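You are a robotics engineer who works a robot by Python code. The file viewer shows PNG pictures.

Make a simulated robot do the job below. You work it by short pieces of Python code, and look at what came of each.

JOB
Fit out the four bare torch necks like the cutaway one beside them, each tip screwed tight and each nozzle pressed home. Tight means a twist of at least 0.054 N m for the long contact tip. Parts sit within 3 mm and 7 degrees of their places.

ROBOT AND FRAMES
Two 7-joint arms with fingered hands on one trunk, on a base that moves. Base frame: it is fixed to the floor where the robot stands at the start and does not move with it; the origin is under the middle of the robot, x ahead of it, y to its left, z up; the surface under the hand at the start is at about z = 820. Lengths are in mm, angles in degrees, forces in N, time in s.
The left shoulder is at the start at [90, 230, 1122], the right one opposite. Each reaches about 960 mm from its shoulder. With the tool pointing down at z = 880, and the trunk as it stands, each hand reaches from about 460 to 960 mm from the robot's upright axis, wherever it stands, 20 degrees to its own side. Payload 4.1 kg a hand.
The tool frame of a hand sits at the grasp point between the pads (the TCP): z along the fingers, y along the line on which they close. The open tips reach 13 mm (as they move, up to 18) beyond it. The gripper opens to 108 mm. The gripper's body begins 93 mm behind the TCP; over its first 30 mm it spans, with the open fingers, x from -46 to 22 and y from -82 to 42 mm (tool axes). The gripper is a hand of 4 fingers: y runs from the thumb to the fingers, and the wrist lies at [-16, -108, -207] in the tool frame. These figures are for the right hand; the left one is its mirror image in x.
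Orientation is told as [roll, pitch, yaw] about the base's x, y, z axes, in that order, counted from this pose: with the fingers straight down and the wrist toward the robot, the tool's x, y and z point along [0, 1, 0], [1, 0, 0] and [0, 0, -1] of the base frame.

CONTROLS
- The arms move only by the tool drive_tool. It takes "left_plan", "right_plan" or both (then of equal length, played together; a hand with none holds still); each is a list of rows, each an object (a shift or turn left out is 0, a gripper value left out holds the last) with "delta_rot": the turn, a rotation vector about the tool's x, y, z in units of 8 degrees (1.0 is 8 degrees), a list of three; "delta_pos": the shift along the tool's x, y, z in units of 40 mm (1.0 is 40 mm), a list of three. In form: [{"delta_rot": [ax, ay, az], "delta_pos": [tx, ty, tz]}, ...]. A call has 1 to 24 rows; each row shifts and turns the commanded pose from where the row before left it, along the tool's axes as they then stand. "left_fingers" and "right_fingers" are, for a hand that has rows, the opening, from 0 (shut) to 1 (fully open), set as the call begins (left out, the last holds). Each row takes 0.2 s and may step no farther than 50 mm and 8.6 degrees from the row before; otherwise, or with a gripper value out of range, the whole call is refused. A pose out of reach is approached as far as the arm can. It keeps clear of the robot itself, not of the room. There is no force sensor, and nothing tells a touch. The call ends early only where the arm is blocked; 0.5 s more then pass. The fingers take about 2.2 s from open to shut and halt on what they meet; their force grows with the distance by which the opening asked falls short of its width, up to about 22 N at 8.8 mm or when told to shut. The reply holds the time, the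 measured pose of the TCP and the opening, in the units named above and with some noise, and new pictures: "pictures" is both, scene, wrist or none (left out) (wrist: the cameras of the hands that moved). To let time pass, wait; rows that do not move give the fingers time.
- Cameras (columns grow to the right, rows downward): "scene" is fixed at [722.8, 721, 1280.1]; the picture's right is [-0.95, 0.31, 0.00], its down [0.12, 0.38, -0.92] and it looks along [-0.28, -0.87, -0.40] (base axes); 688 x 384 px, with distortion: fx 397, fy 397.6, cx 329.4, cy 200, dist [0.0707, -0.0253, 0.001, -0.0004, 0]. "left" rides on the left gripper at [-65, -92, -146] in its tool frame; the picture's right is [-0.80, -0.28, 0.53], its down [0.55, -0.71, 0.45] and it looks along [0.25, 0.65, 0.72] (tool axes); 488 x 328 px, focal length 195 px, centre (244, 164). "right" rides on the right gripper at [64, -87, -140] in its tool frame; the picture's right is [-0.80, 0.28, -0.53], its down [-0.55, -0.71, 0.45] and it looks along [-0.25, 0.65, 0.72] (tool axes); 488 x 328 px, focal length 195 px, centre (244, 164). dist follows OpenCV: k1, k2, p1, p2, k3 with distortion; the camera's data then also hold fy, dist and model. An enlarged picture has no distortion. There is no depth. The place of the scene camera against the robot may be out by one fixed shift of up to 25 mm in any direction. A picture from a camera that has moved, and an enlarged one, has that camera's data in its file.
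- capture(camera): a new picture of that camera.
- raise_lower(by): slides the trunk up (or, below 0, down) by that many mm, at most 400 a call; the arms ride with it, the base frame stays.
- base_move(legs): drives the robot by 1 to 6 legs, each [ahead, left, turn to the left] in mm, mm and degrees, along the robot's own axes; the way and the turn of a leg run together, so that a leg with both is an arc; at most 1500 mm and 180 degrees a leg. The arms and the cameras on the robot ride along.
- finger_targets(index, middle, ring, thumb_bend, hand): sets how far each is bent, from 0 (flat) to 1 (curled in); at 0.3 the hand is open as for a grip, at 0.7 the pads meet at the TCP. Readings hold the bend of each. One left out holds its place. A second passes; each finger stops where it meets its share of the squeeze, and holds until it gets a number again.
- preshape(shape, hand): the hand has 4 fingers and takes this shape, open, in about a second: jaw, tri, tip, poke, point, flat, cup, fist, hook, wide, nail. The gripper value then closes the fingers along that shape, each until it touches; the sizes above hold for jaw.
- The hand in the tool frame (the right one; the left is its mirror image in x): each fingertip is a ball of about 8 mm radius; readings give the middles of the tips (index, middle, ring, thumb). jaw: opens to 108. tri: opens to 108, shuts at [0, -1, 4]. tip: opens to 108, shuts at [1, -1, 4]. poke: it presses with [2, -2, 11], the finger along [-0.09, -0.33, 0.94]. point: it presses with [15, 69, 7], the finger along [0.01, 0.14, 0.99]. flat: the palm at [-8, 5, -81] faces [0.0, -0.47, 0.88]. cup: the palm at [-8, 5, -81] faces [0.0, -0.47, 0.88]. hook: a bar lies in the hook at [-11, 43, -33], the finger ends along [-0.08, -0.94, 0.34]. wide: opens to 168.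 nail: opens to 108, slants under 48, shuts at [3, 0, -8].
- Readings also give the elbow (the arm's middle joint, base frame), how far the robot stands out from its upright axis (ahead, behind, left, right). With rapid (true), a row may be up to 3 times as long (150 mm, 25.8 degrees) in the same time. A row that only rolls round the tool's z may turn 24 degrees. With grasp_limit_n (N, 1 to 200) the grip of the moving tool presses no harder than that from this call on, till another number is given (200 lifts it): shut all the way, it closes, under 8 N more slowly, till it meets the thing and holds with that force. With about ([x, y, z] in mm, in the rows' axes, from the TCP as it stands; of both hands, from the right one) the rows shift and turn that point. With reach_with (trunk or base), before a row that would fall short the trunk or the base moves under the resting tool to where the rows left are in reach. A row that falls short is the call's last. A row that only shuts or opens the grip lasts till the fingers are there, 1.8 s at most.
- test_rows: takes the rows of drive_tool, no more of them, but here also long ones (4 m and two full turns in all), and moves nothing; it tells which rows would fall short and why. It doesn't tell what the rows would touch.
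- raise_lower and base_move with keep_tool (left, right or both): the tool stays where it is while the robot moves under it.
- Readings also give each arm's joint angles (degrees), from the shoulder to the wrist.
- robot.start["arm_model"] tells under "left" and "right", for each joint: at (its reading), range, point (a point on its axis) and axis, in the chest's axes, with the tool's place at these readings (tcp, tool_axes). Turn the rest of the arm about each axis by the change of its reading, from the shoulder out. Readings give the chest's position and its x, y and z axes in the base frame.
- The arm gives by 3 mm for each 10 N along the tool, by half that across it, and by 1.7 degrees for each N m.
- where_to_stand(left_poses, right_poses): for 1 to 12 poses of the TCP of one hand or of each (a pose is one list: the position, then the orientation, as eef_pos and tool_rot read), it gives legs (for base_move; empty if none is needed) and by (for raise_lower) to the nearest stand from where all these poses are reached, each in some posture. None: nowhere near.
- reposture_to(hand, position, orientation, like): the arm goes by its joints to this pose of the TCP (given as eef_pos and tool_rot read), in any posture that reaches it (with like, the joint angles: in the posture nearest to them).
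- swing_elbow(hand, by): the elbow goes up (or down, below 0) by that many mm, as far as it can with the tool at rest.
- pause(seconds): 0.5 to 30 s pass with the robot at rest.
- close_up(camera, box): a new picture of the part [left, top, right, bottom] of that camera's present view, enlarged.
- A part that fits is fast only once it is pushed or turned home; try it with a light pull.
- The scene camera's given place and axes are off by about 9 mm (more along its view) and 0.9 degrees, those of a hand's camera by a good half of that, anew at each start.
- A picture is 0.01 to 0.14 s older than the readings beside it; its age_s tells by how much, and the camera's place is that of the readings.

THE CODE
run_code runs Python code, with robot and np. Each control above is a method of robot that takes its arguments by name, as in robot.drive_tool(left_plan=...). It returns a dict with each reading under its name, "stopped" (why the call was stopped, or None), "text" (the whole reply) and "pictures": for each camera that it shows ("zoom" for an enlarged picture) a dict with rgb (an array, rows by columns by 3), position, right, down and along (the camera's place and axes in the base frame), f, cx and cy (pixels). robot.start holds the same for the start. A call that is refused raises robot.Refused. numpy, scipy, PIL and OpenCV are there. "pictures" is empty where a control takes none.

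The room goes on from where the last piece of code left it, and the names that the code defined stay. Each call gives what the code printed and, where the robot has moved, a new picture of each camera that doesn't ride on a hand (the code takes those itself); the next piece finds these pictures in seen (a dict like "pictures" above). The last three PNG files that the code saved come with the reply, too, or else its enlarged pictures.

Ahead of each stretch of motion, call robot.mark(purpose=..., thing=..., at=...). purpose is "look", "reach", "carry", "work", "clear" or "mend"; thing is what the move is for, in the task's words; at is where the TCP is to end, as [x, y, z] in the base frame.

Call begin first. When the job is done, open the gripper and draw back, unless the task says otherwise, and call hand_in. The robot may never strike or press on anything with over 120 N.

Request:
begin()

```text
The code runs in /workdir/runs/start0.
time_s: 0.0
left_eef_pos: [561.7, -7.8, 1210.1]
left_tool_rot: [0.1, 0.1, -0.1]
left_grip_width: 107.6
left_shape: jaw
left_bend: [0.3, 0.3, 0.3, 0.3]
left_fingertips: [[-9.0, 60.9, 4.5], [10.4, 61.1, 4.3], [28.4, 62.2, -0.2], [6.9, -61.1, 1.9]]
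left_joint angles: [113.5, 45.7, -62.6, 111.1, 87.2, -99.9, 89.7]
left_elbow: [404.4, 336.7, 1315.4]
right_eef_pos: [348.6, -535.6, 1162.7]
right_tool_rot: [0.1, 0.1, -0.1]
right_grip_width: 107.9
right_shape: jaw
right_bend: [0.3, 0.3, 0.3, 0.3]
right_fingertips: [[9.6, 60.8, 3.8], [-10.2, 61.5, 3.7], [-27.6, 61.8, 0.7], [-6.6, -60.8, 1.6]]
right_joint angles: [-15.5, 85.6, 72.8, 124.6, 102.7, -107.0, 29.8]
right_elbow: [42.7, -624.5, 1092.3]
trunk travel left (down, up): [-600.0, 340.0]
robot x, y, heading: [0.8, 1.4, -0.2]
stands out: [644.0, 289.0, 398.0, 695.0]
chest position: [3.4, -2.0, 1094.4]
chest axes: [[1.0, 0.0, -0.0027], [0.0, 1.0, 0.0019], [0.0027, -0.0019, 1.0]]
at 0 s; pictures: scene
```

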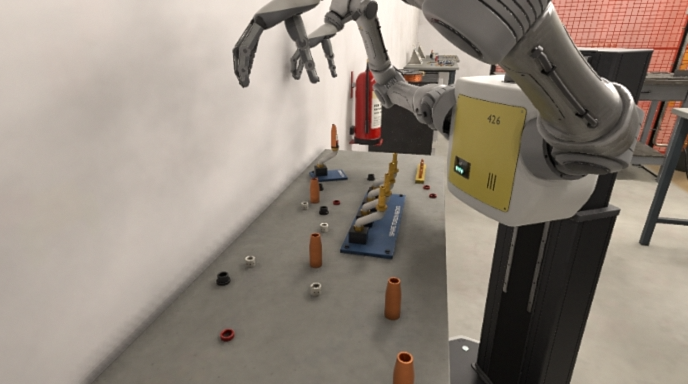

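```python
import numpy as np, cv2, json
from PIL import Image
print(robot.start.keys())
for k,v in robot.start.items():
    if k not in ('pictures','text'):
        print(k, v)
p=robot.start['pictures']['scene']
print({k:v for k,v in p.items() if k!='rgb'})
def save(name,p):
    Image.fromarray(np.asarray(p['rgb']).astype(np.uint8)).save(name)
L=robot.capture(camera='left'); R=robot.capture(camera='right')
print(L['text'])
pl=L['pictures']['left']; pr=R['pictures']['right']
print({k:v for k,v in pl.items() if k!='rgb'})
Image.fromarray(pl['rgb']).resize((976,656),Image.LANCZOS).save('l.png')
Image.fromarray(pr['rgb']).resize((976,656),Image.LANCZOS).save('r.png')
Z=robot.close_up(camera='scene',box=[280,110,460,270])
print({k:v for k,v in Z['pictures']['zoom'].items() if k!='rgb'}, Z['pictures']['zoom']['rgb'].shape)
save('z.png',Z['pictures']['zoom'])
```

```text
dict_keys(['stopped', 'text', 'time_s', 'left_eef_pos', 'left_tool_rot', 'left_grip_width', 'left_shape', 'left_bend', 'left_fingertips', 'left_joint angles', 'left_elbow', 'right_eef_pos', 'right_tool_rot', 'right_grip_width', 'right_shape', 'right_bend', 'right_fingertips', 'right_joint angles', 'right_elbow', 'trunk travel left (down, up)', 'robot x, y, heading', 'stands out', 'chest position', 'chest axes', 'pictures', 'arm_model'])
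stopped None
time_s 0.0
left_eef_pos [561.7, -7.8, 1210.1]
left_tool_rot [0.1, 0.1, -0.1]
left_grip_width 107.6
left_shape jaw
left_bend [0.3, 0.3, 0.3, 0.3]
left_fingertips [[-9.0, 60.9, 4.5], [10.4, 61.1, 4.3], [28.4, 62.2, -0.2], [6.9, -61.1, 1.9]]
left_joint angles [113.5, 45.7, -62.6, 111.1, 87.2, -99.9, 89.7]
left_elbow [404.4, 336.7, 1315.4]
right_eef_pos [348.6, -535.6, 1162.7]
right_tool_rot [0.1, 0.1, -0.1]
right_grip_width 107.9
right_shape jaw
right_bend [0.3, 0.3, 0.3, 0.3]
right_fingertips [[9.6, 60.8, 3.8], [-10.2, 61.5, 3.7], [-27.6, 61.8, 0.7], [-6.6, -60.8, 1.6]]
right_joint angles [-15.5, 85.6, 72.8, 124.6, 102.7, -107.0, 29.8]
right_elbow [42.7, -624.5, 1092.3]
trunk travel left (down, up) [-600.0, 340.0]
robot x, y, heading [0.8, 1.4, -0.2]
stands out [644.0, 289.0, 398.0, 695.0]
chest position [3.4, -2.0, 1094.4]
chest axes [[1.0, 0.0, -0.0027], [0.0, 1.0, 0.0019], [0.0027, -0.0019, 1.0]]
arm_model {'left': {'at': [113.48, 45.7, -62.56, 111.07, 87.21, -99.88, 89.65], 'range': [[-66.0, 170.0], [-23.0, 147.0], [-147.0, 147.0], [2.0, 144.0], [-164.0, 164.0], [-115.0, 115.0], [-172.0, 172.0]], 'point': [[67.0, 167.8, 0.2], [86.9, 232.4, 29.1], [179.3, 273.0, 83.9], [401.4, 338.8, 222.4], [417.0, 234.7, 255.4], [446.6, 14.2, 326.9], [479.9, 14.1, 283.2]], 'axis': [[0.0008, -0.9559, -0.2937], [-0.4009, -0.2693, 0.8756], [-0.8046, -0.3535, -0.4771], [0.5577, -0.1738, -0.8117], [0.099, 0.9848, -0.1429], [-0.796, -0.0079, -0.6052], [-0.6053, 0.0021, 0.796]], 'slides': [False, False, False, False, False, False, False], 'tcp': [555.7, -2.6, 120.5], 'tool_axes': [[-0.0002, 1.0, -0.0028], [1.0, 0.0002, 0.0043], [0.0043, -0.0028, -1.0]]}, 'right': {'at': [-15.52, 85.6, 72.82, 124.6, 102.71, -106.97, 29.83], 'range': [[-66.0, 170.0], [-23.0, 147.0], [-147.0, 147.0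], [2.0, 144.0], [-164.0, 164.0], [-115.0, 115.0], [-172.0, 172.0]], 'point': [[67.0, -163.5, 0.8], [61.2, -236.9, 1.7], [49.9, -351.0, -5.5], [40.0, -620.5, 4.6], [97.9, -597.7, 95.6], [232.3, -546.9, 280.0], [265.6, -547.0, 236.2]], 'axis': [[-0.0008, -0.9548, 0.2974], [-0.9642, 0.0796, 0.2529], [-0.0983, -0.9932, -0.0623], [-0.8485, 0.0509, 0.5267], [0.4838, 0.4779, 0.7332], [0.3959, -0.8667, 0.3037], [0.6053, -0.0024, -0.796]], 'slides': [False, False, False, False, False, False, False], 'tcp': [341.4, -531.3, 73.5], 'tool_axes': [[0.0001, 1.0, -0.003], [1.0, -0.0001, 0.0044], [0.0044, -0.003, -1.0]]}}
{'position': array([ 722.8,  721. , 1280.1]), 'right': array([-0.952 ,  0.3061,  0.    ]), 'down': array([ 0.1231,  0.3829, -0.9156]), 'along': array([-0.2802, -0.8716, -0.4022]), 'f': 397.0, 'cx': 329.4, 'cy': 200.0, 'fy': 397.6, 'dist': array([ 0.0707, -0.0253,  0.001 , -0.0004,  0.    ]), 'model': 'radial', 'age_s': 0.027}
taken
{'position': array([ 470.8,  -74. , 1356.8]), 'right': array([-0.2844, -0.7966, -0.5335]), 'down': array([-0.7063,  0.5504, -0.4451]), 'along': array([ 0.6483,  0.2503, -0.7192]), 'f': 194.7, 'cx': 244.0, 'cy': 164.0, 'age_s': 0.038}
{'position': array([ 722.8,  721. , 1280.1]), 'right': array([-0.952 ,  0.3061,  0.    ]), 'down': array([ 0.1231,  0.3829, -0.9156]), 'along': array([-0.2802, -0.8716, -0.4022]), 'f': 953.0, 'cx': 247.5, 'cy': 214.9, 'age_s': 0.027} (382, 688, 3)
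at 0 s; pictures: l.png, r.png, z.png
```

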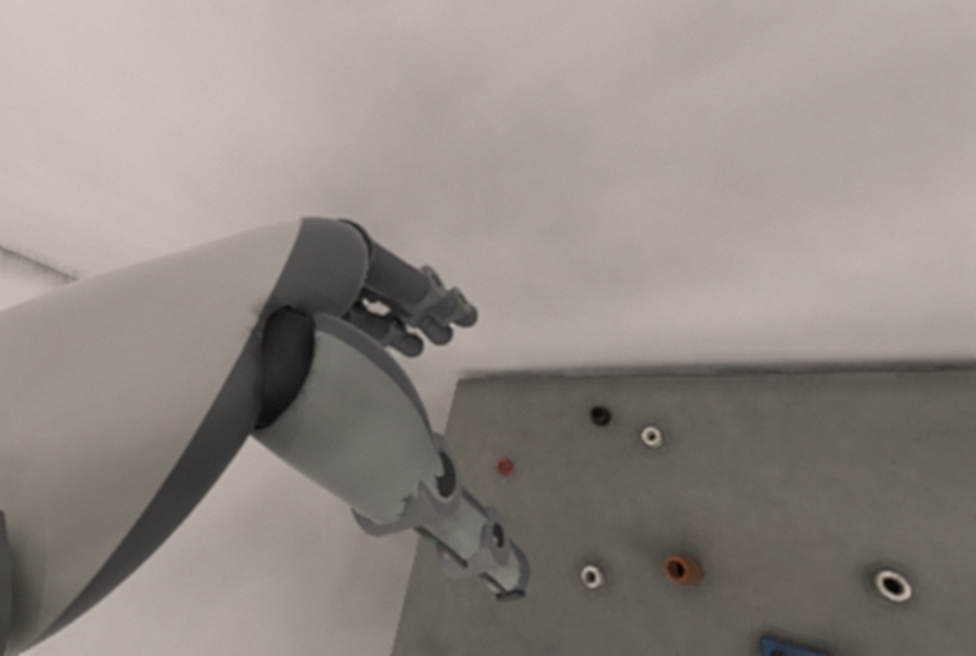

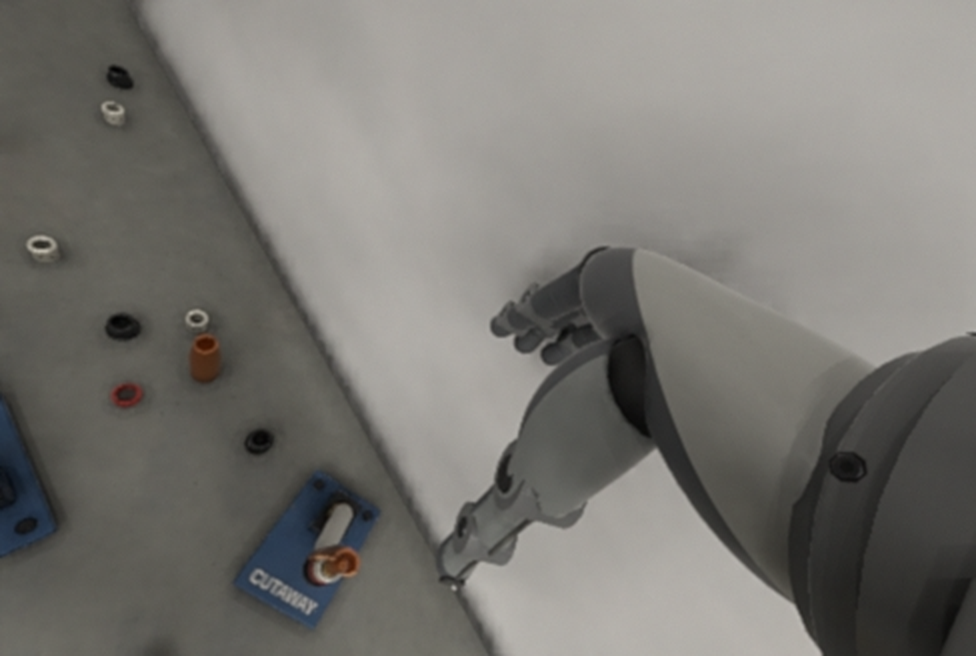

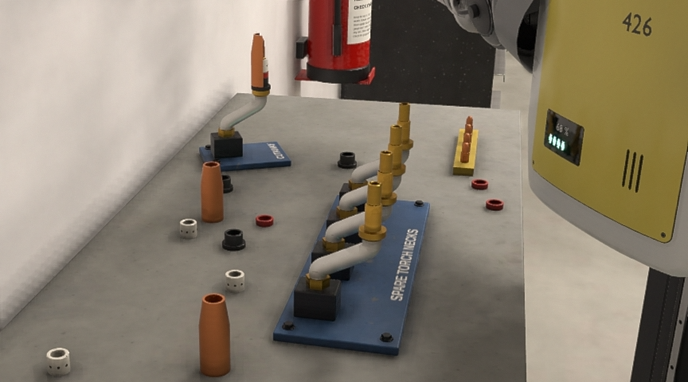

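```python
def zoom(cam,box,name=None,scale=1):
    Z=robot.close_up(camera=cam,box=box)['pictures']['zoom']
    if name:
        im=Image.fromarray(Z['rgb'])
        if scale!=1: im=im.resize((int(im.width*scale),int(im.height*scale)),Image.LANCZOS)
        im.save(name)
    return Z
z1=zoom('scene',[305,118,365,186],'z1.png',2)
z2=zoom('right',[135,250,195,310],'z2.png',2)
z3=zoom('scene',[345,145,445,245],'z3.png',2)
for z in (z1,z2,z3): print(z['rgb'].shape,z['f'],z['cx'],z['cy'])
```

```text
(382, 688, 3) 2241.4 312.4 461.0
(328, 488, 3) 1064.3 675.9 -470.1
(382, 688, 3) 1521.4 93.8 210.2
at 0 s; pictures: z1.png, z2.png, z3.png
```

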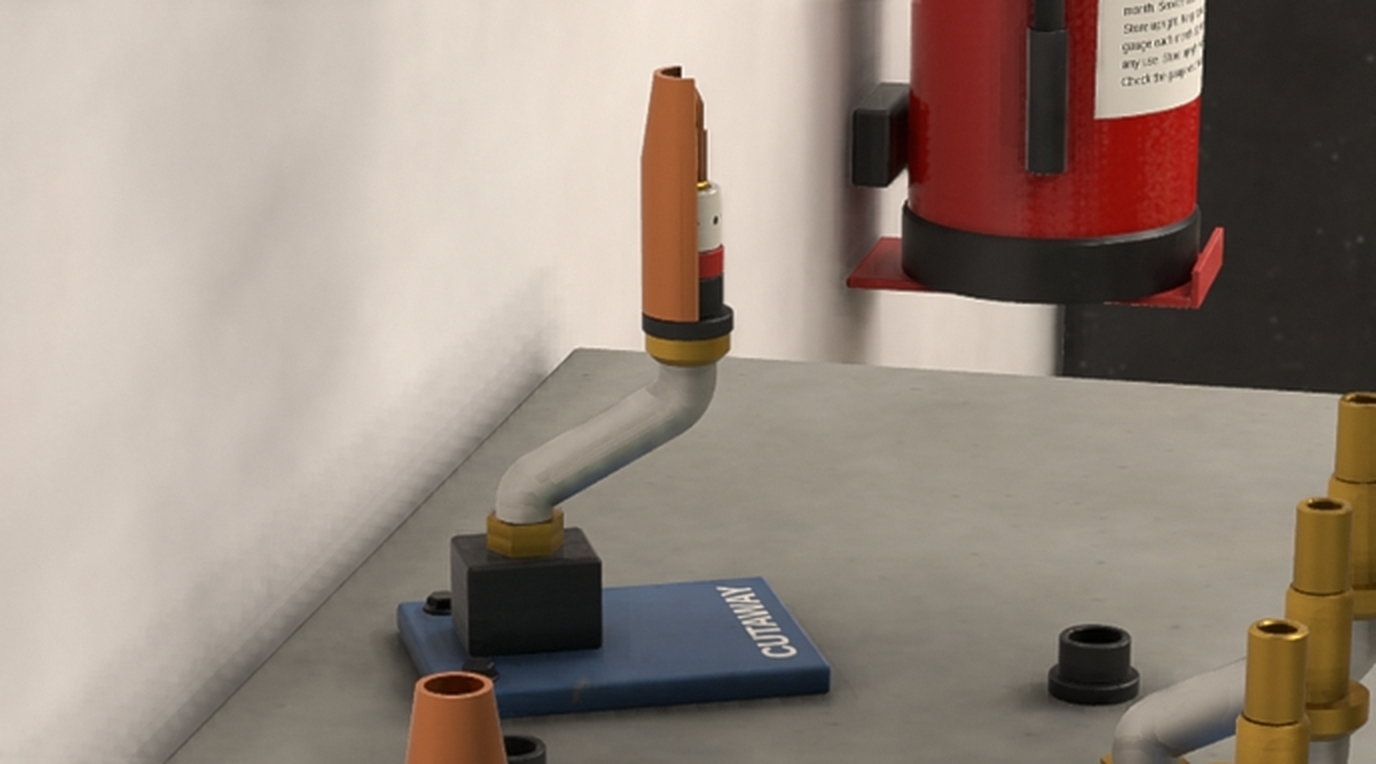

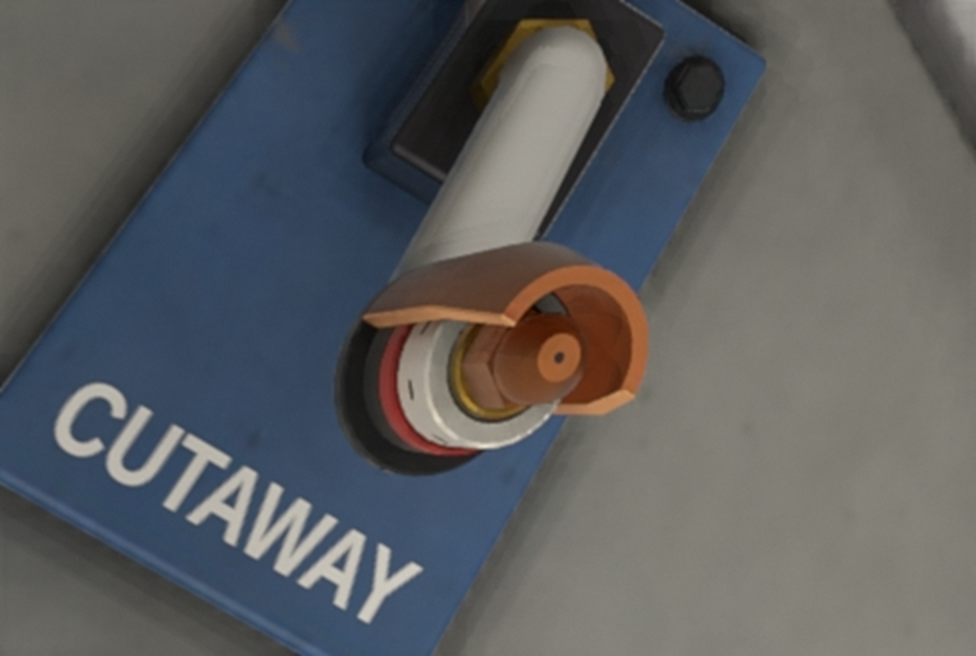

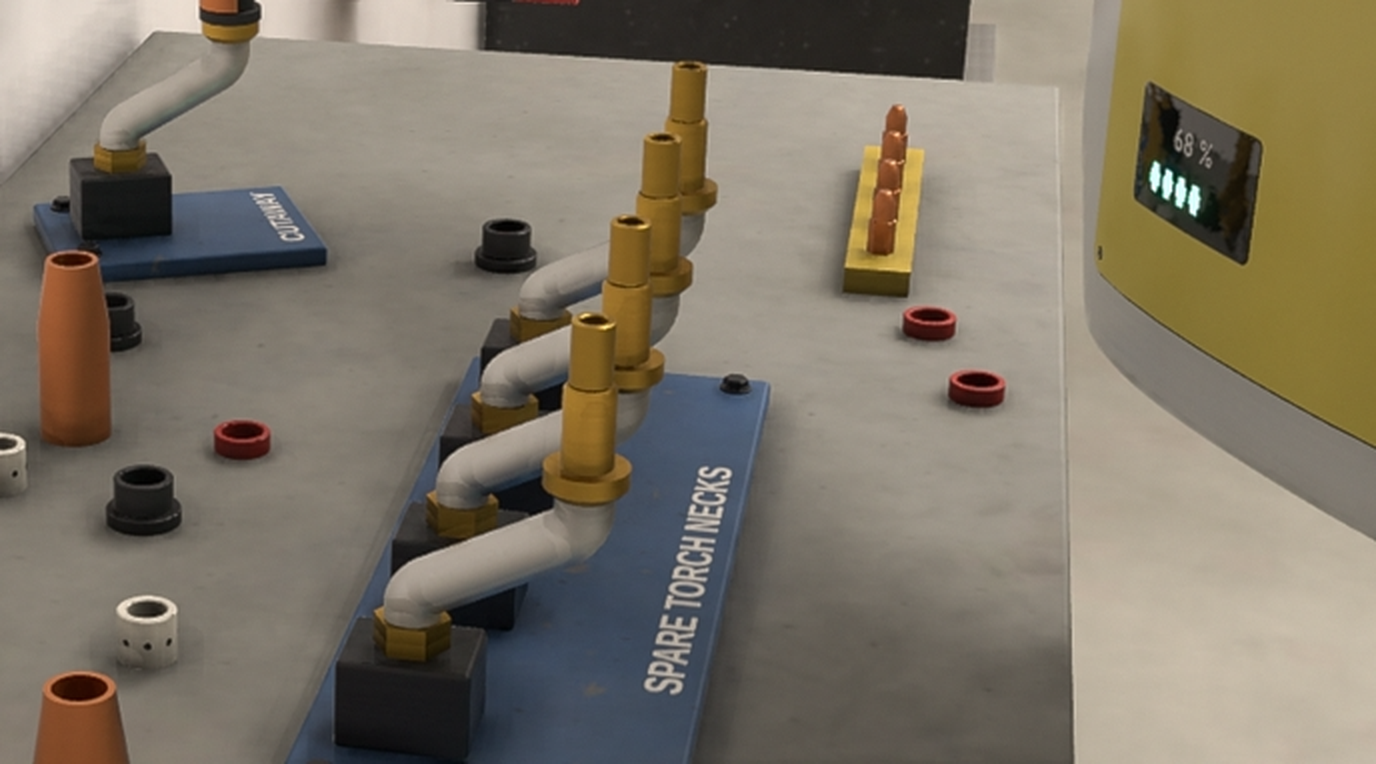

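```python
z4=zoom('scene',[320,120,350,156],'z1.png',2)
z5=zoom('scene',[200,240,340,350],'z2.png',2)
z6=zoom('scene',[290,260,440,384],'z3.png',2)
for z in (z4,z5,z6): print(z['rgb'].shape,z['f'],z['cx'],z['cy'])
```

```text
(382, 688, 3) 4236.1 283.9 850.3
(382, 688, 3) 1397.1 551.1 -139.5
(382, 688, 3) 1249.6 232.8 -187.3
at 0 s; pictures: z1.png, z2.png, z3.png
```

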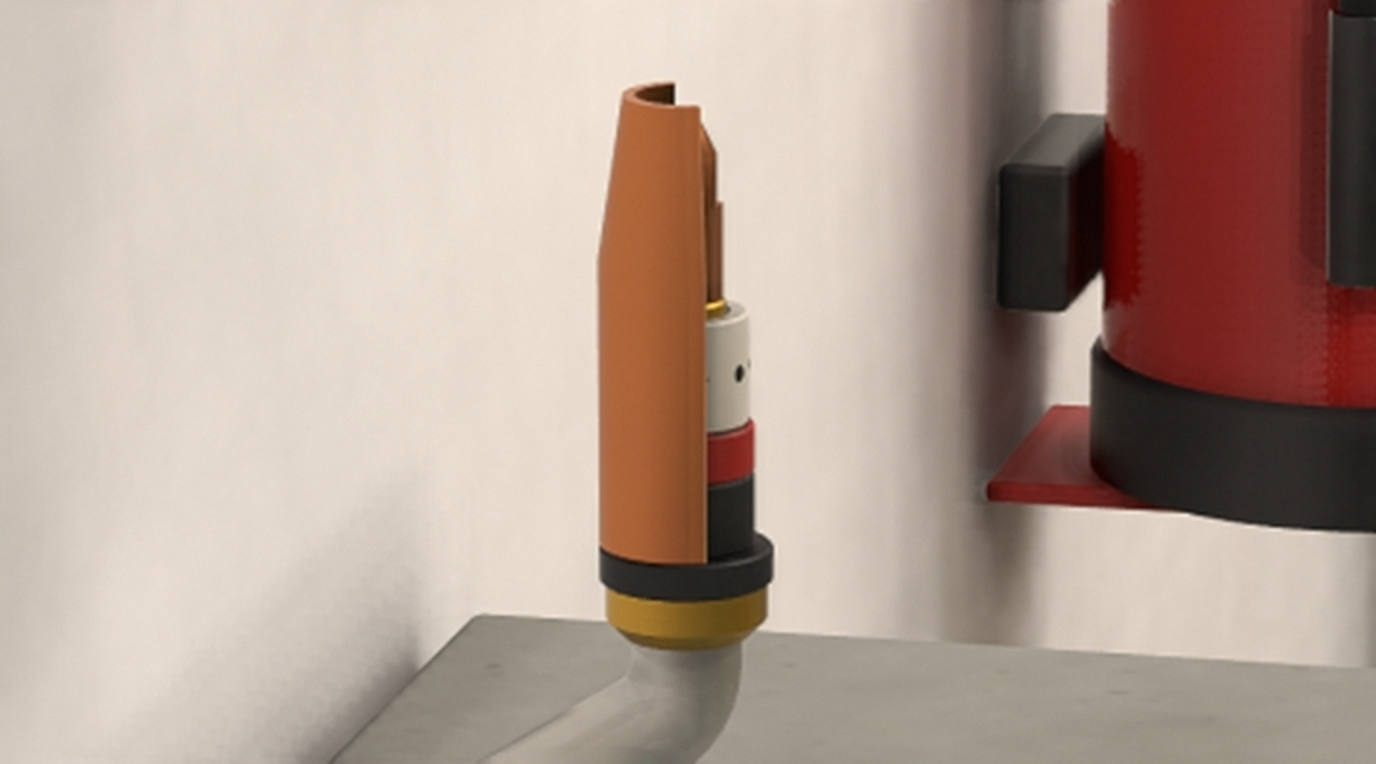

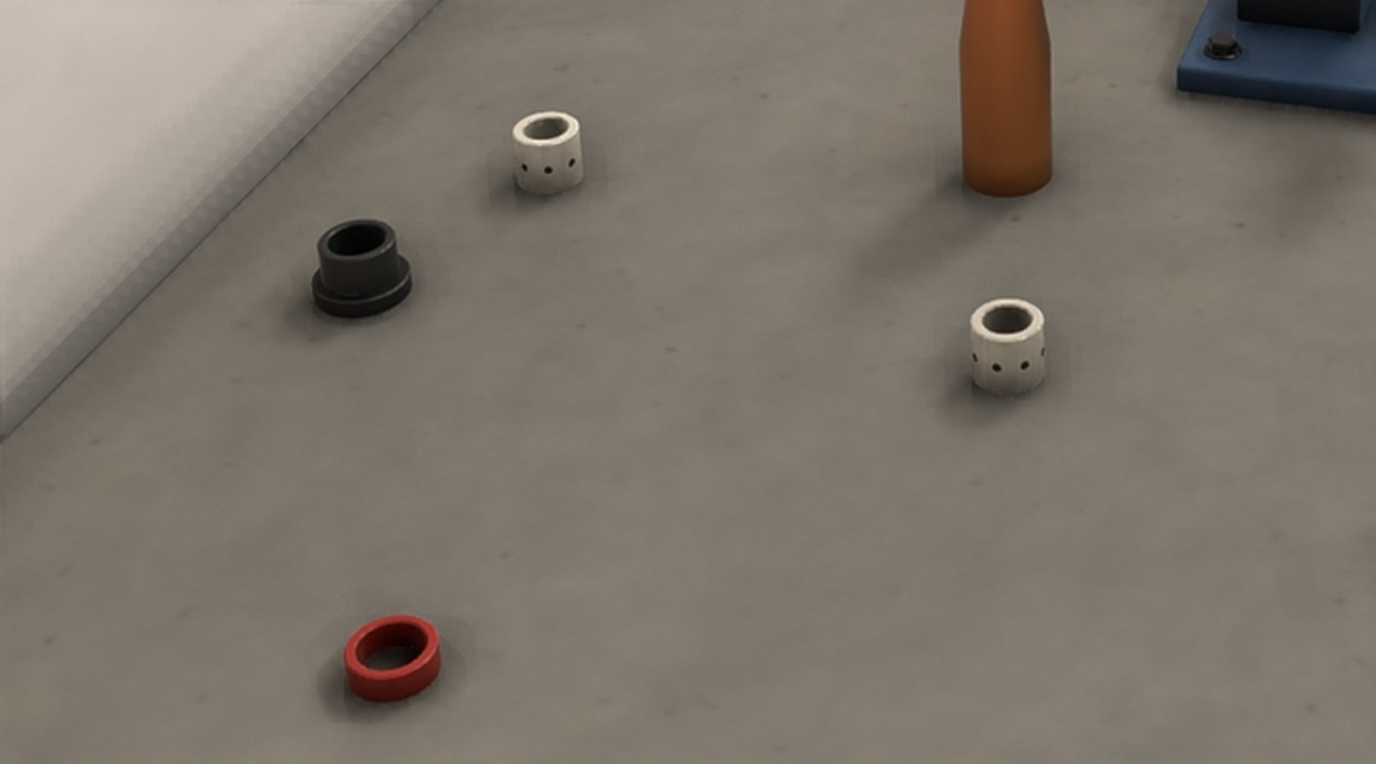

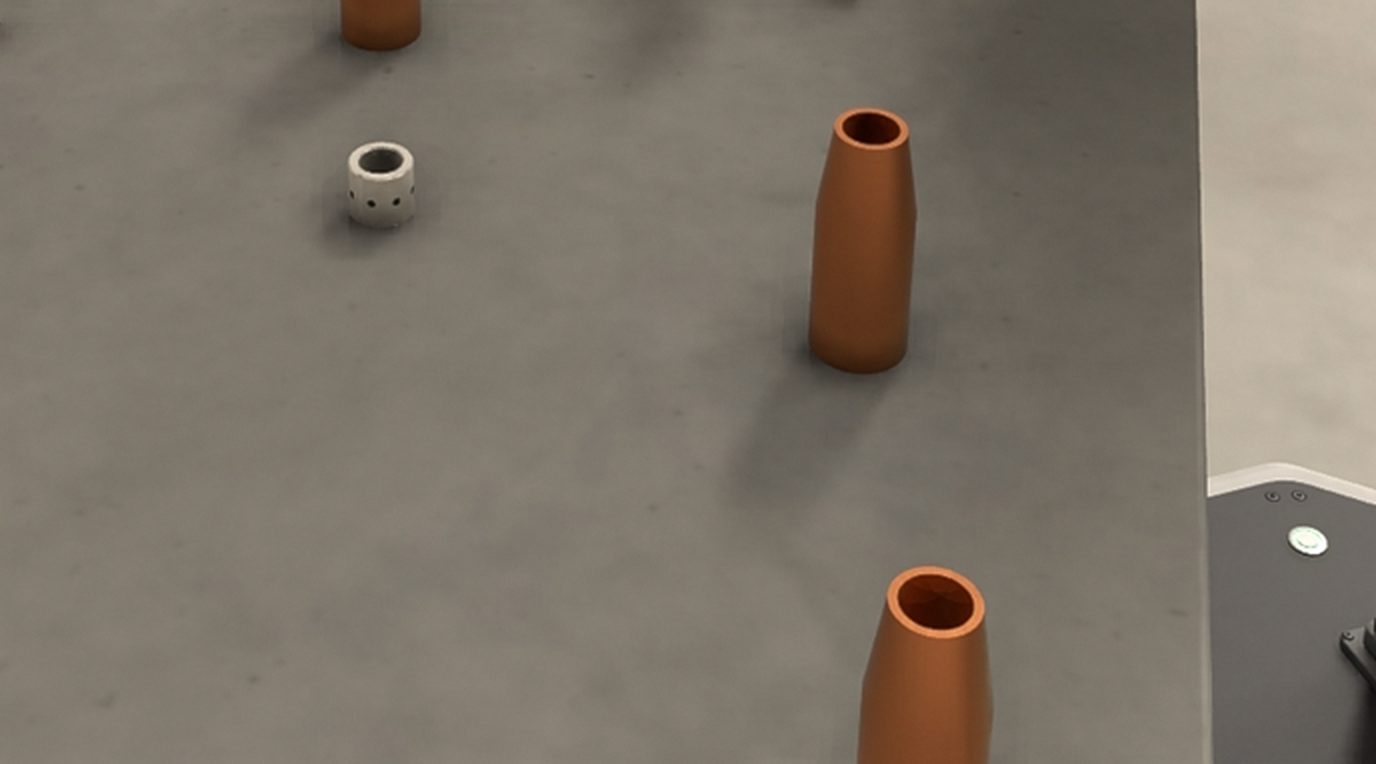

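```python
from scipy.spatial.transform import Rotation as Rot
def ray(p,u,v):
    if 'dist' in p and p.get('dist') is not None and np.any(p['dist']):
        K=np.array([[p['f'],0,p['cx']],[0,p.get('fy',p['f']),p['cy']],[0,0,1]])
        x,y=cv2.undistortPoints(np.array([[[u,v]]],float),K,np.array(p['dist']))[0,0]
    else:
        x=(u-p['cx'])/p['f']; y=(v-p['cy'])/p['f']
    d=x*np.array(p['right'])+y*np.array(p['down'])+np.array(p['along'])
    return np.array(p['position'],float), d/np.linalg.norm(d)
def onz(p,u,v,z):
    o,d=ray(p,u,v); return o+d*(z-o[2])/d[2]
def proj(p,X):
    X=np.asarray(X,float)-np.array(p['position'])
    a=X@np.array(p['along'])
    return np.stack([p['cx']+p['f']*(X@np.array(p['right']))/a, p['cy']+p['f']*(X@np.array(p['down']))/a],-1)
def tri(rays):
    A=np.zeros((3,3));b=np.zeros(3)
    for o,d in rays:
        M=np.eye(3)-np.outer(d,d);A+=M;b+=M@o
    X=np.linalg.solve(A,b)
    return X,[float(np.linalg.norm((np.eye(3)-np.outer(d,d))@(X-o))) for o,d in rays]
ps=robot.start['pictures']['scene']
np.set_printoptions(precision=2,suppress=True,linewidth=160)
for n,(u,v,z) in dict(N1=(314.5,201,820),N2=(316,264,820),N3=(393,315,820),W1=(304,205.5,828),W2=(324,227,828),W3=(250,261,828),W4=(316,289,828),K1=(321,187,828),K2=(323.5,211,828),K3=(223,278,828),K4=(371,177,828),R1=(336,203,824),R2=(227,335,824),R3=(427,187,824),R4=(433,196,824)).items():
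    print(n,onz(ps,u,v,z))
print('right')
for n,(u,v,z) in dict(K3=(119,76,828),W3=(113,112,828),W2=(42,248,828),K2=(122,326,828),W1=(197,320,828),R1=(127,395,824),K1=(259,441,828),N1=(205,372,820)).items():
    print(n,onz(pr,u/2,v/2,z))
print('left')
for n,(u,v,z) in dict(K3=(600,415,828),W3=(651,436,828),R2=(505,467,824),W4=(591,577,828),W2=(893,586,828),N2=(690,573,820)).items():
    print(n,onz(pl,u/2,v/2,z))
print('wall', onz(pl,460/2,378/2,820), onz(pl,976/2,368/2,820), onz(pr,150/2,30/2,820), onz(pr,480/2,640/2,820))
print('edge', onz(ps,445,170,820), onz(ps,448,380,820), onz(ps,443,157,820),onz(ps,327,149,820))
print(tri([ray(pl,893/2,586/2),ray(pr,42/2,248/2)]))
print(tri([ray(pl,651/2,436/2),ray(pr,113/2,112/2)]))
```

```text
N1 [ 445.07 -282.37  820.  ]
N2 [531.48  33.72 820.  ]
N3 [448.59 227.56 820.  ]
W1 [ 485.65 -244.41  828.  ]
W2 [ 470.72 -106.37  828.  ]
W3 [662.78  -8.18 828.  ]
W4 [558.17 127.03 828.  ]
K1 [ 402.08 -360.59  828.  ]
K2 [ 445.05 -194.31  828.  ]
K3 [720.33  36.58 828.  ]
K4 [ 221.86 -394.4   828.  ]
R1 [ 393.81 -241.82  824.  ]
R2 [725.04 192.74 824.  ]
R3 [  89.03 -270.19  824.  ]
R4 [ 109.04 -202.8   824.  ]
right
K3 [687.13 -32.88 828.  ]
W3 [632.1  -73.45 828.  ]
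W2 [ 441.94 -172.41  828.  ]
K2 [ 412.38 -274.2   828.  ]
W1 [ 455.21 -316.96  828.  ]
R1 [ 360.08 -323.47  824.  ]
K1 [ 375.   -445.45  828.  ]
N1 [ 413.29 -358.31  820.  ]
left
K3 [693.12   4.42 828.  ]
W3 [636.17 -39.52 828.  ]
R2 [697.64 169.53 824.  ]
W4 [526.89 106.84 828.  ]
W2 [ 431.89 -145.97  828.  ]
N2 [494.52   3.14 820.  ]
wall [891.27 201.13 820.  ] [ 552.93 -332.93  820.  ] [804.35  25.77 820.  ] [ 295.9  -767.88  820.  ]
edge [ -56.99 -399.11  820.  ] [435.64 373.03 820.  ] [-132.18 -530.05  820.  ] [ 254.   -769.11  820.  ]
(array([ 439.94, -154.34,  808.17]), [11.075802139312273, 11.075802139312184])
(array([653.88, -40.51, 791.27]), [6.88902021449087, 6.889020214490727])
at 0 s; pictures: none, as the robot has not moved
```

```python
import time
zt=zoom('scene',[405,155,440,200],'z1.png',2)
zn=zoom('scene',[365,150,405,215],'z2.png',2)
zm=zoom('scene',[365,182,400,218],'z3.png',2)
for z in (zt,zn,zm): print(z['rgb'].shape,z['f'],z['cx'],z['cy'])
```

```text
(382, 688, 3) 3388.9 -447.5 382.1
(382, 688, 3) 2340.9 16.6 294.0
(382, 688, 3) 4216.8 -219.4 191.0
at 0 s; pictures: z1.png, z2.png, z3.png
```

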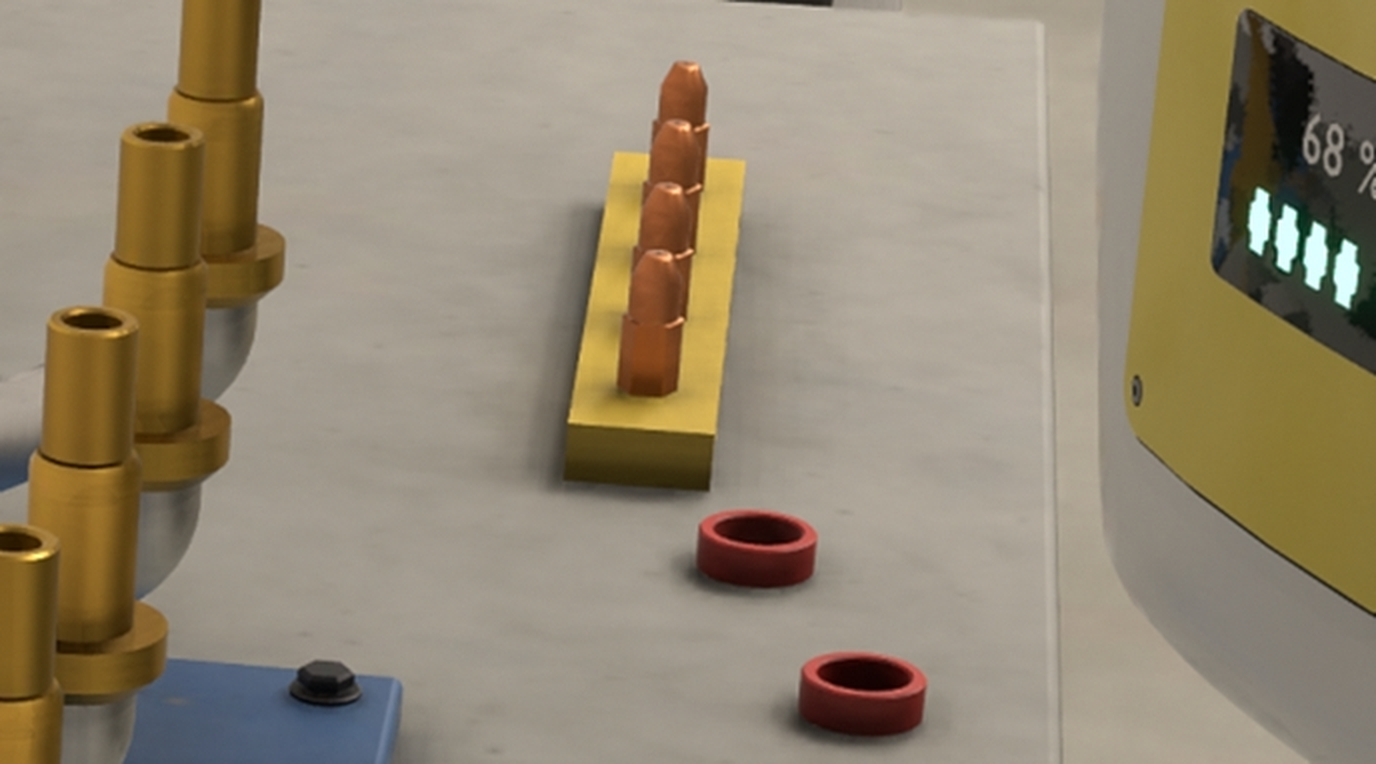

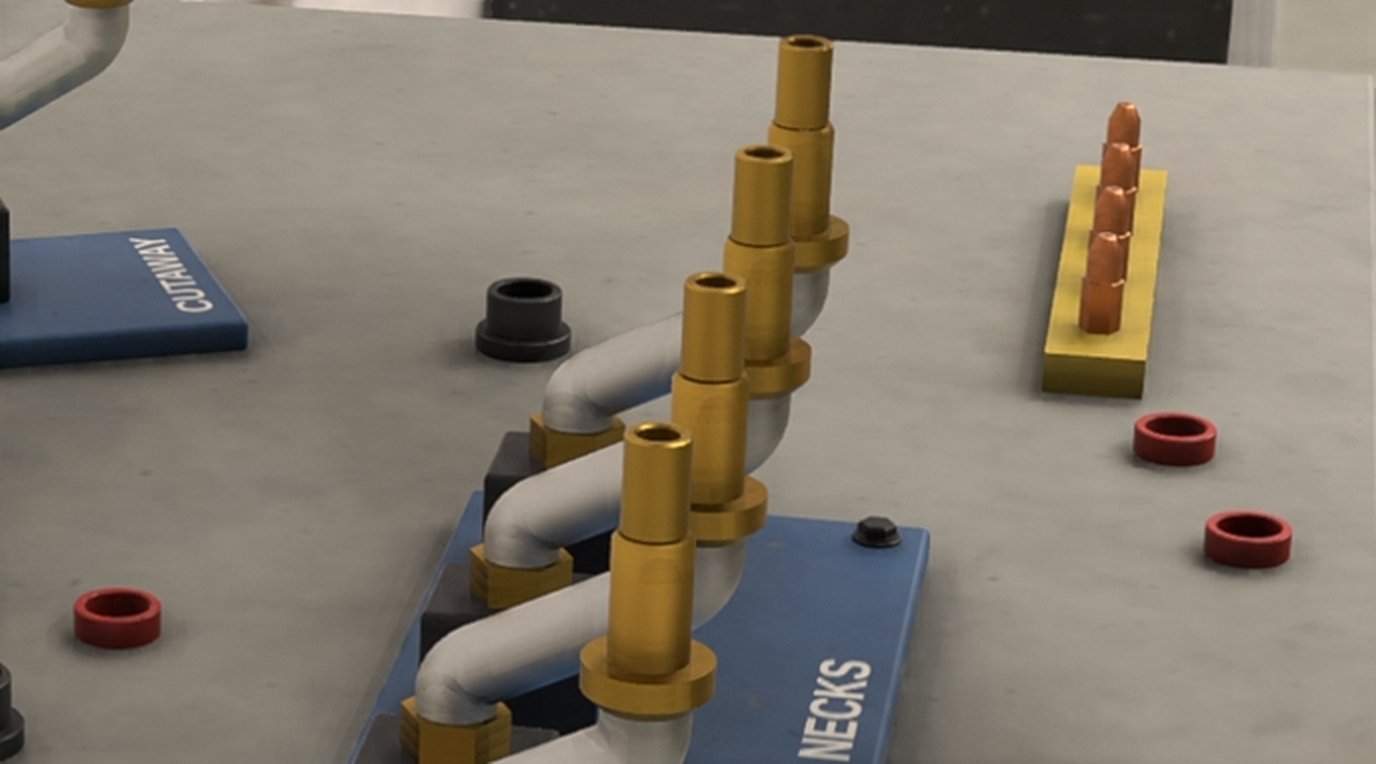

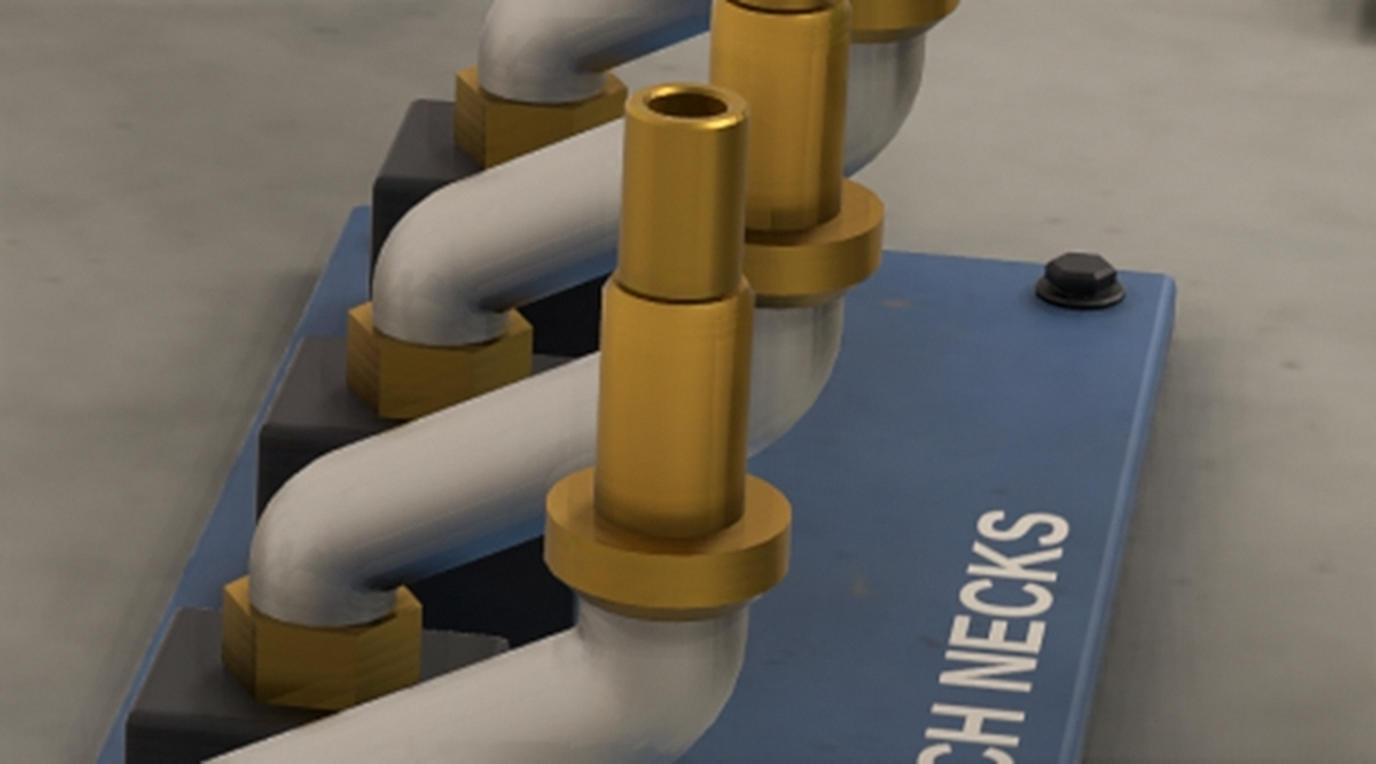

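```python
import pickle,os
A=[];B=[]
for i in range(8):
    c=robot.capture(camera='right'); p=c['pictures']['right']
    A.append(np.r_[p['position'],p['along']*1000,p['right']*1000]); 
print(c.keys())
print(np.array(A))
Z=robot.close_up(camera='right',box=[135,250,195,310]); print(Z.keys()); print(Z['text'])
t=robot.test_rows(right_plan=[{"delta_pos":[0,0,0.0]}]); print(t)
```

```text
dict_keys(['stopped', 'text', 'taken', 'pictures'])
[[ 261.6 -470.2 1301.6  649.2 -249.4 -718.6  282.5 -798.   532.2]
 [ 261.6 -470.2 1301.6  649.2 -249.4 -718.6  282.5 -798.   532.2]
 [ 261.6 -470.2 1301.6  649.2 -249.4 -718.6  282.5 -798.   532.2]
 [ 261.6 -470.2 1301.6  649.2 -249.4 -718.6  282.5 -798.   532.2]
 [ 261.6 -470.2 1301.6  649.2 -249.4 -718.6  282.5 -798.   532.2]
 [ 261.6 -470.2 1301.6  649.2 -249.4 -718.6  282.5 -798.   532.2]
 [ 261.6 -470.2 1301.6  649.2 -249.4 -718.6  282.5 -798.   532.2]
 [ 261.6 -470.2 1301.6  649.2 -249.4 -718.6  282.5 -798.   532.2]]
dict_keys(['stopped', 'text', '5.47 times; it has an f, cx and cy of its own', 'pictures'])
5.47 times; it has an f, cx and cy of its own
{'stopped': None, 'text': 'every row is in reach\nright fingertips at the last pose, as now bent (base frame): [[407.0, -526.0, 1159.0], [408.0, -545.0, 1159.0], [408.0, -563.0, 1163.0], [285.0, -542.0, 1161.0]]', 'every row is in reach': '', 'right fingertips at the last pose, as now bent (base frame)': [[407.0, -526.0, 1159.0], [408.0, -545.0, 1159.0], [408.0, -563.0, 1163.0], [285.0, -542.0, 1161.0]], 'pictures': {}}
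at 0 s; pictures: scene, 022_zoom.png
```

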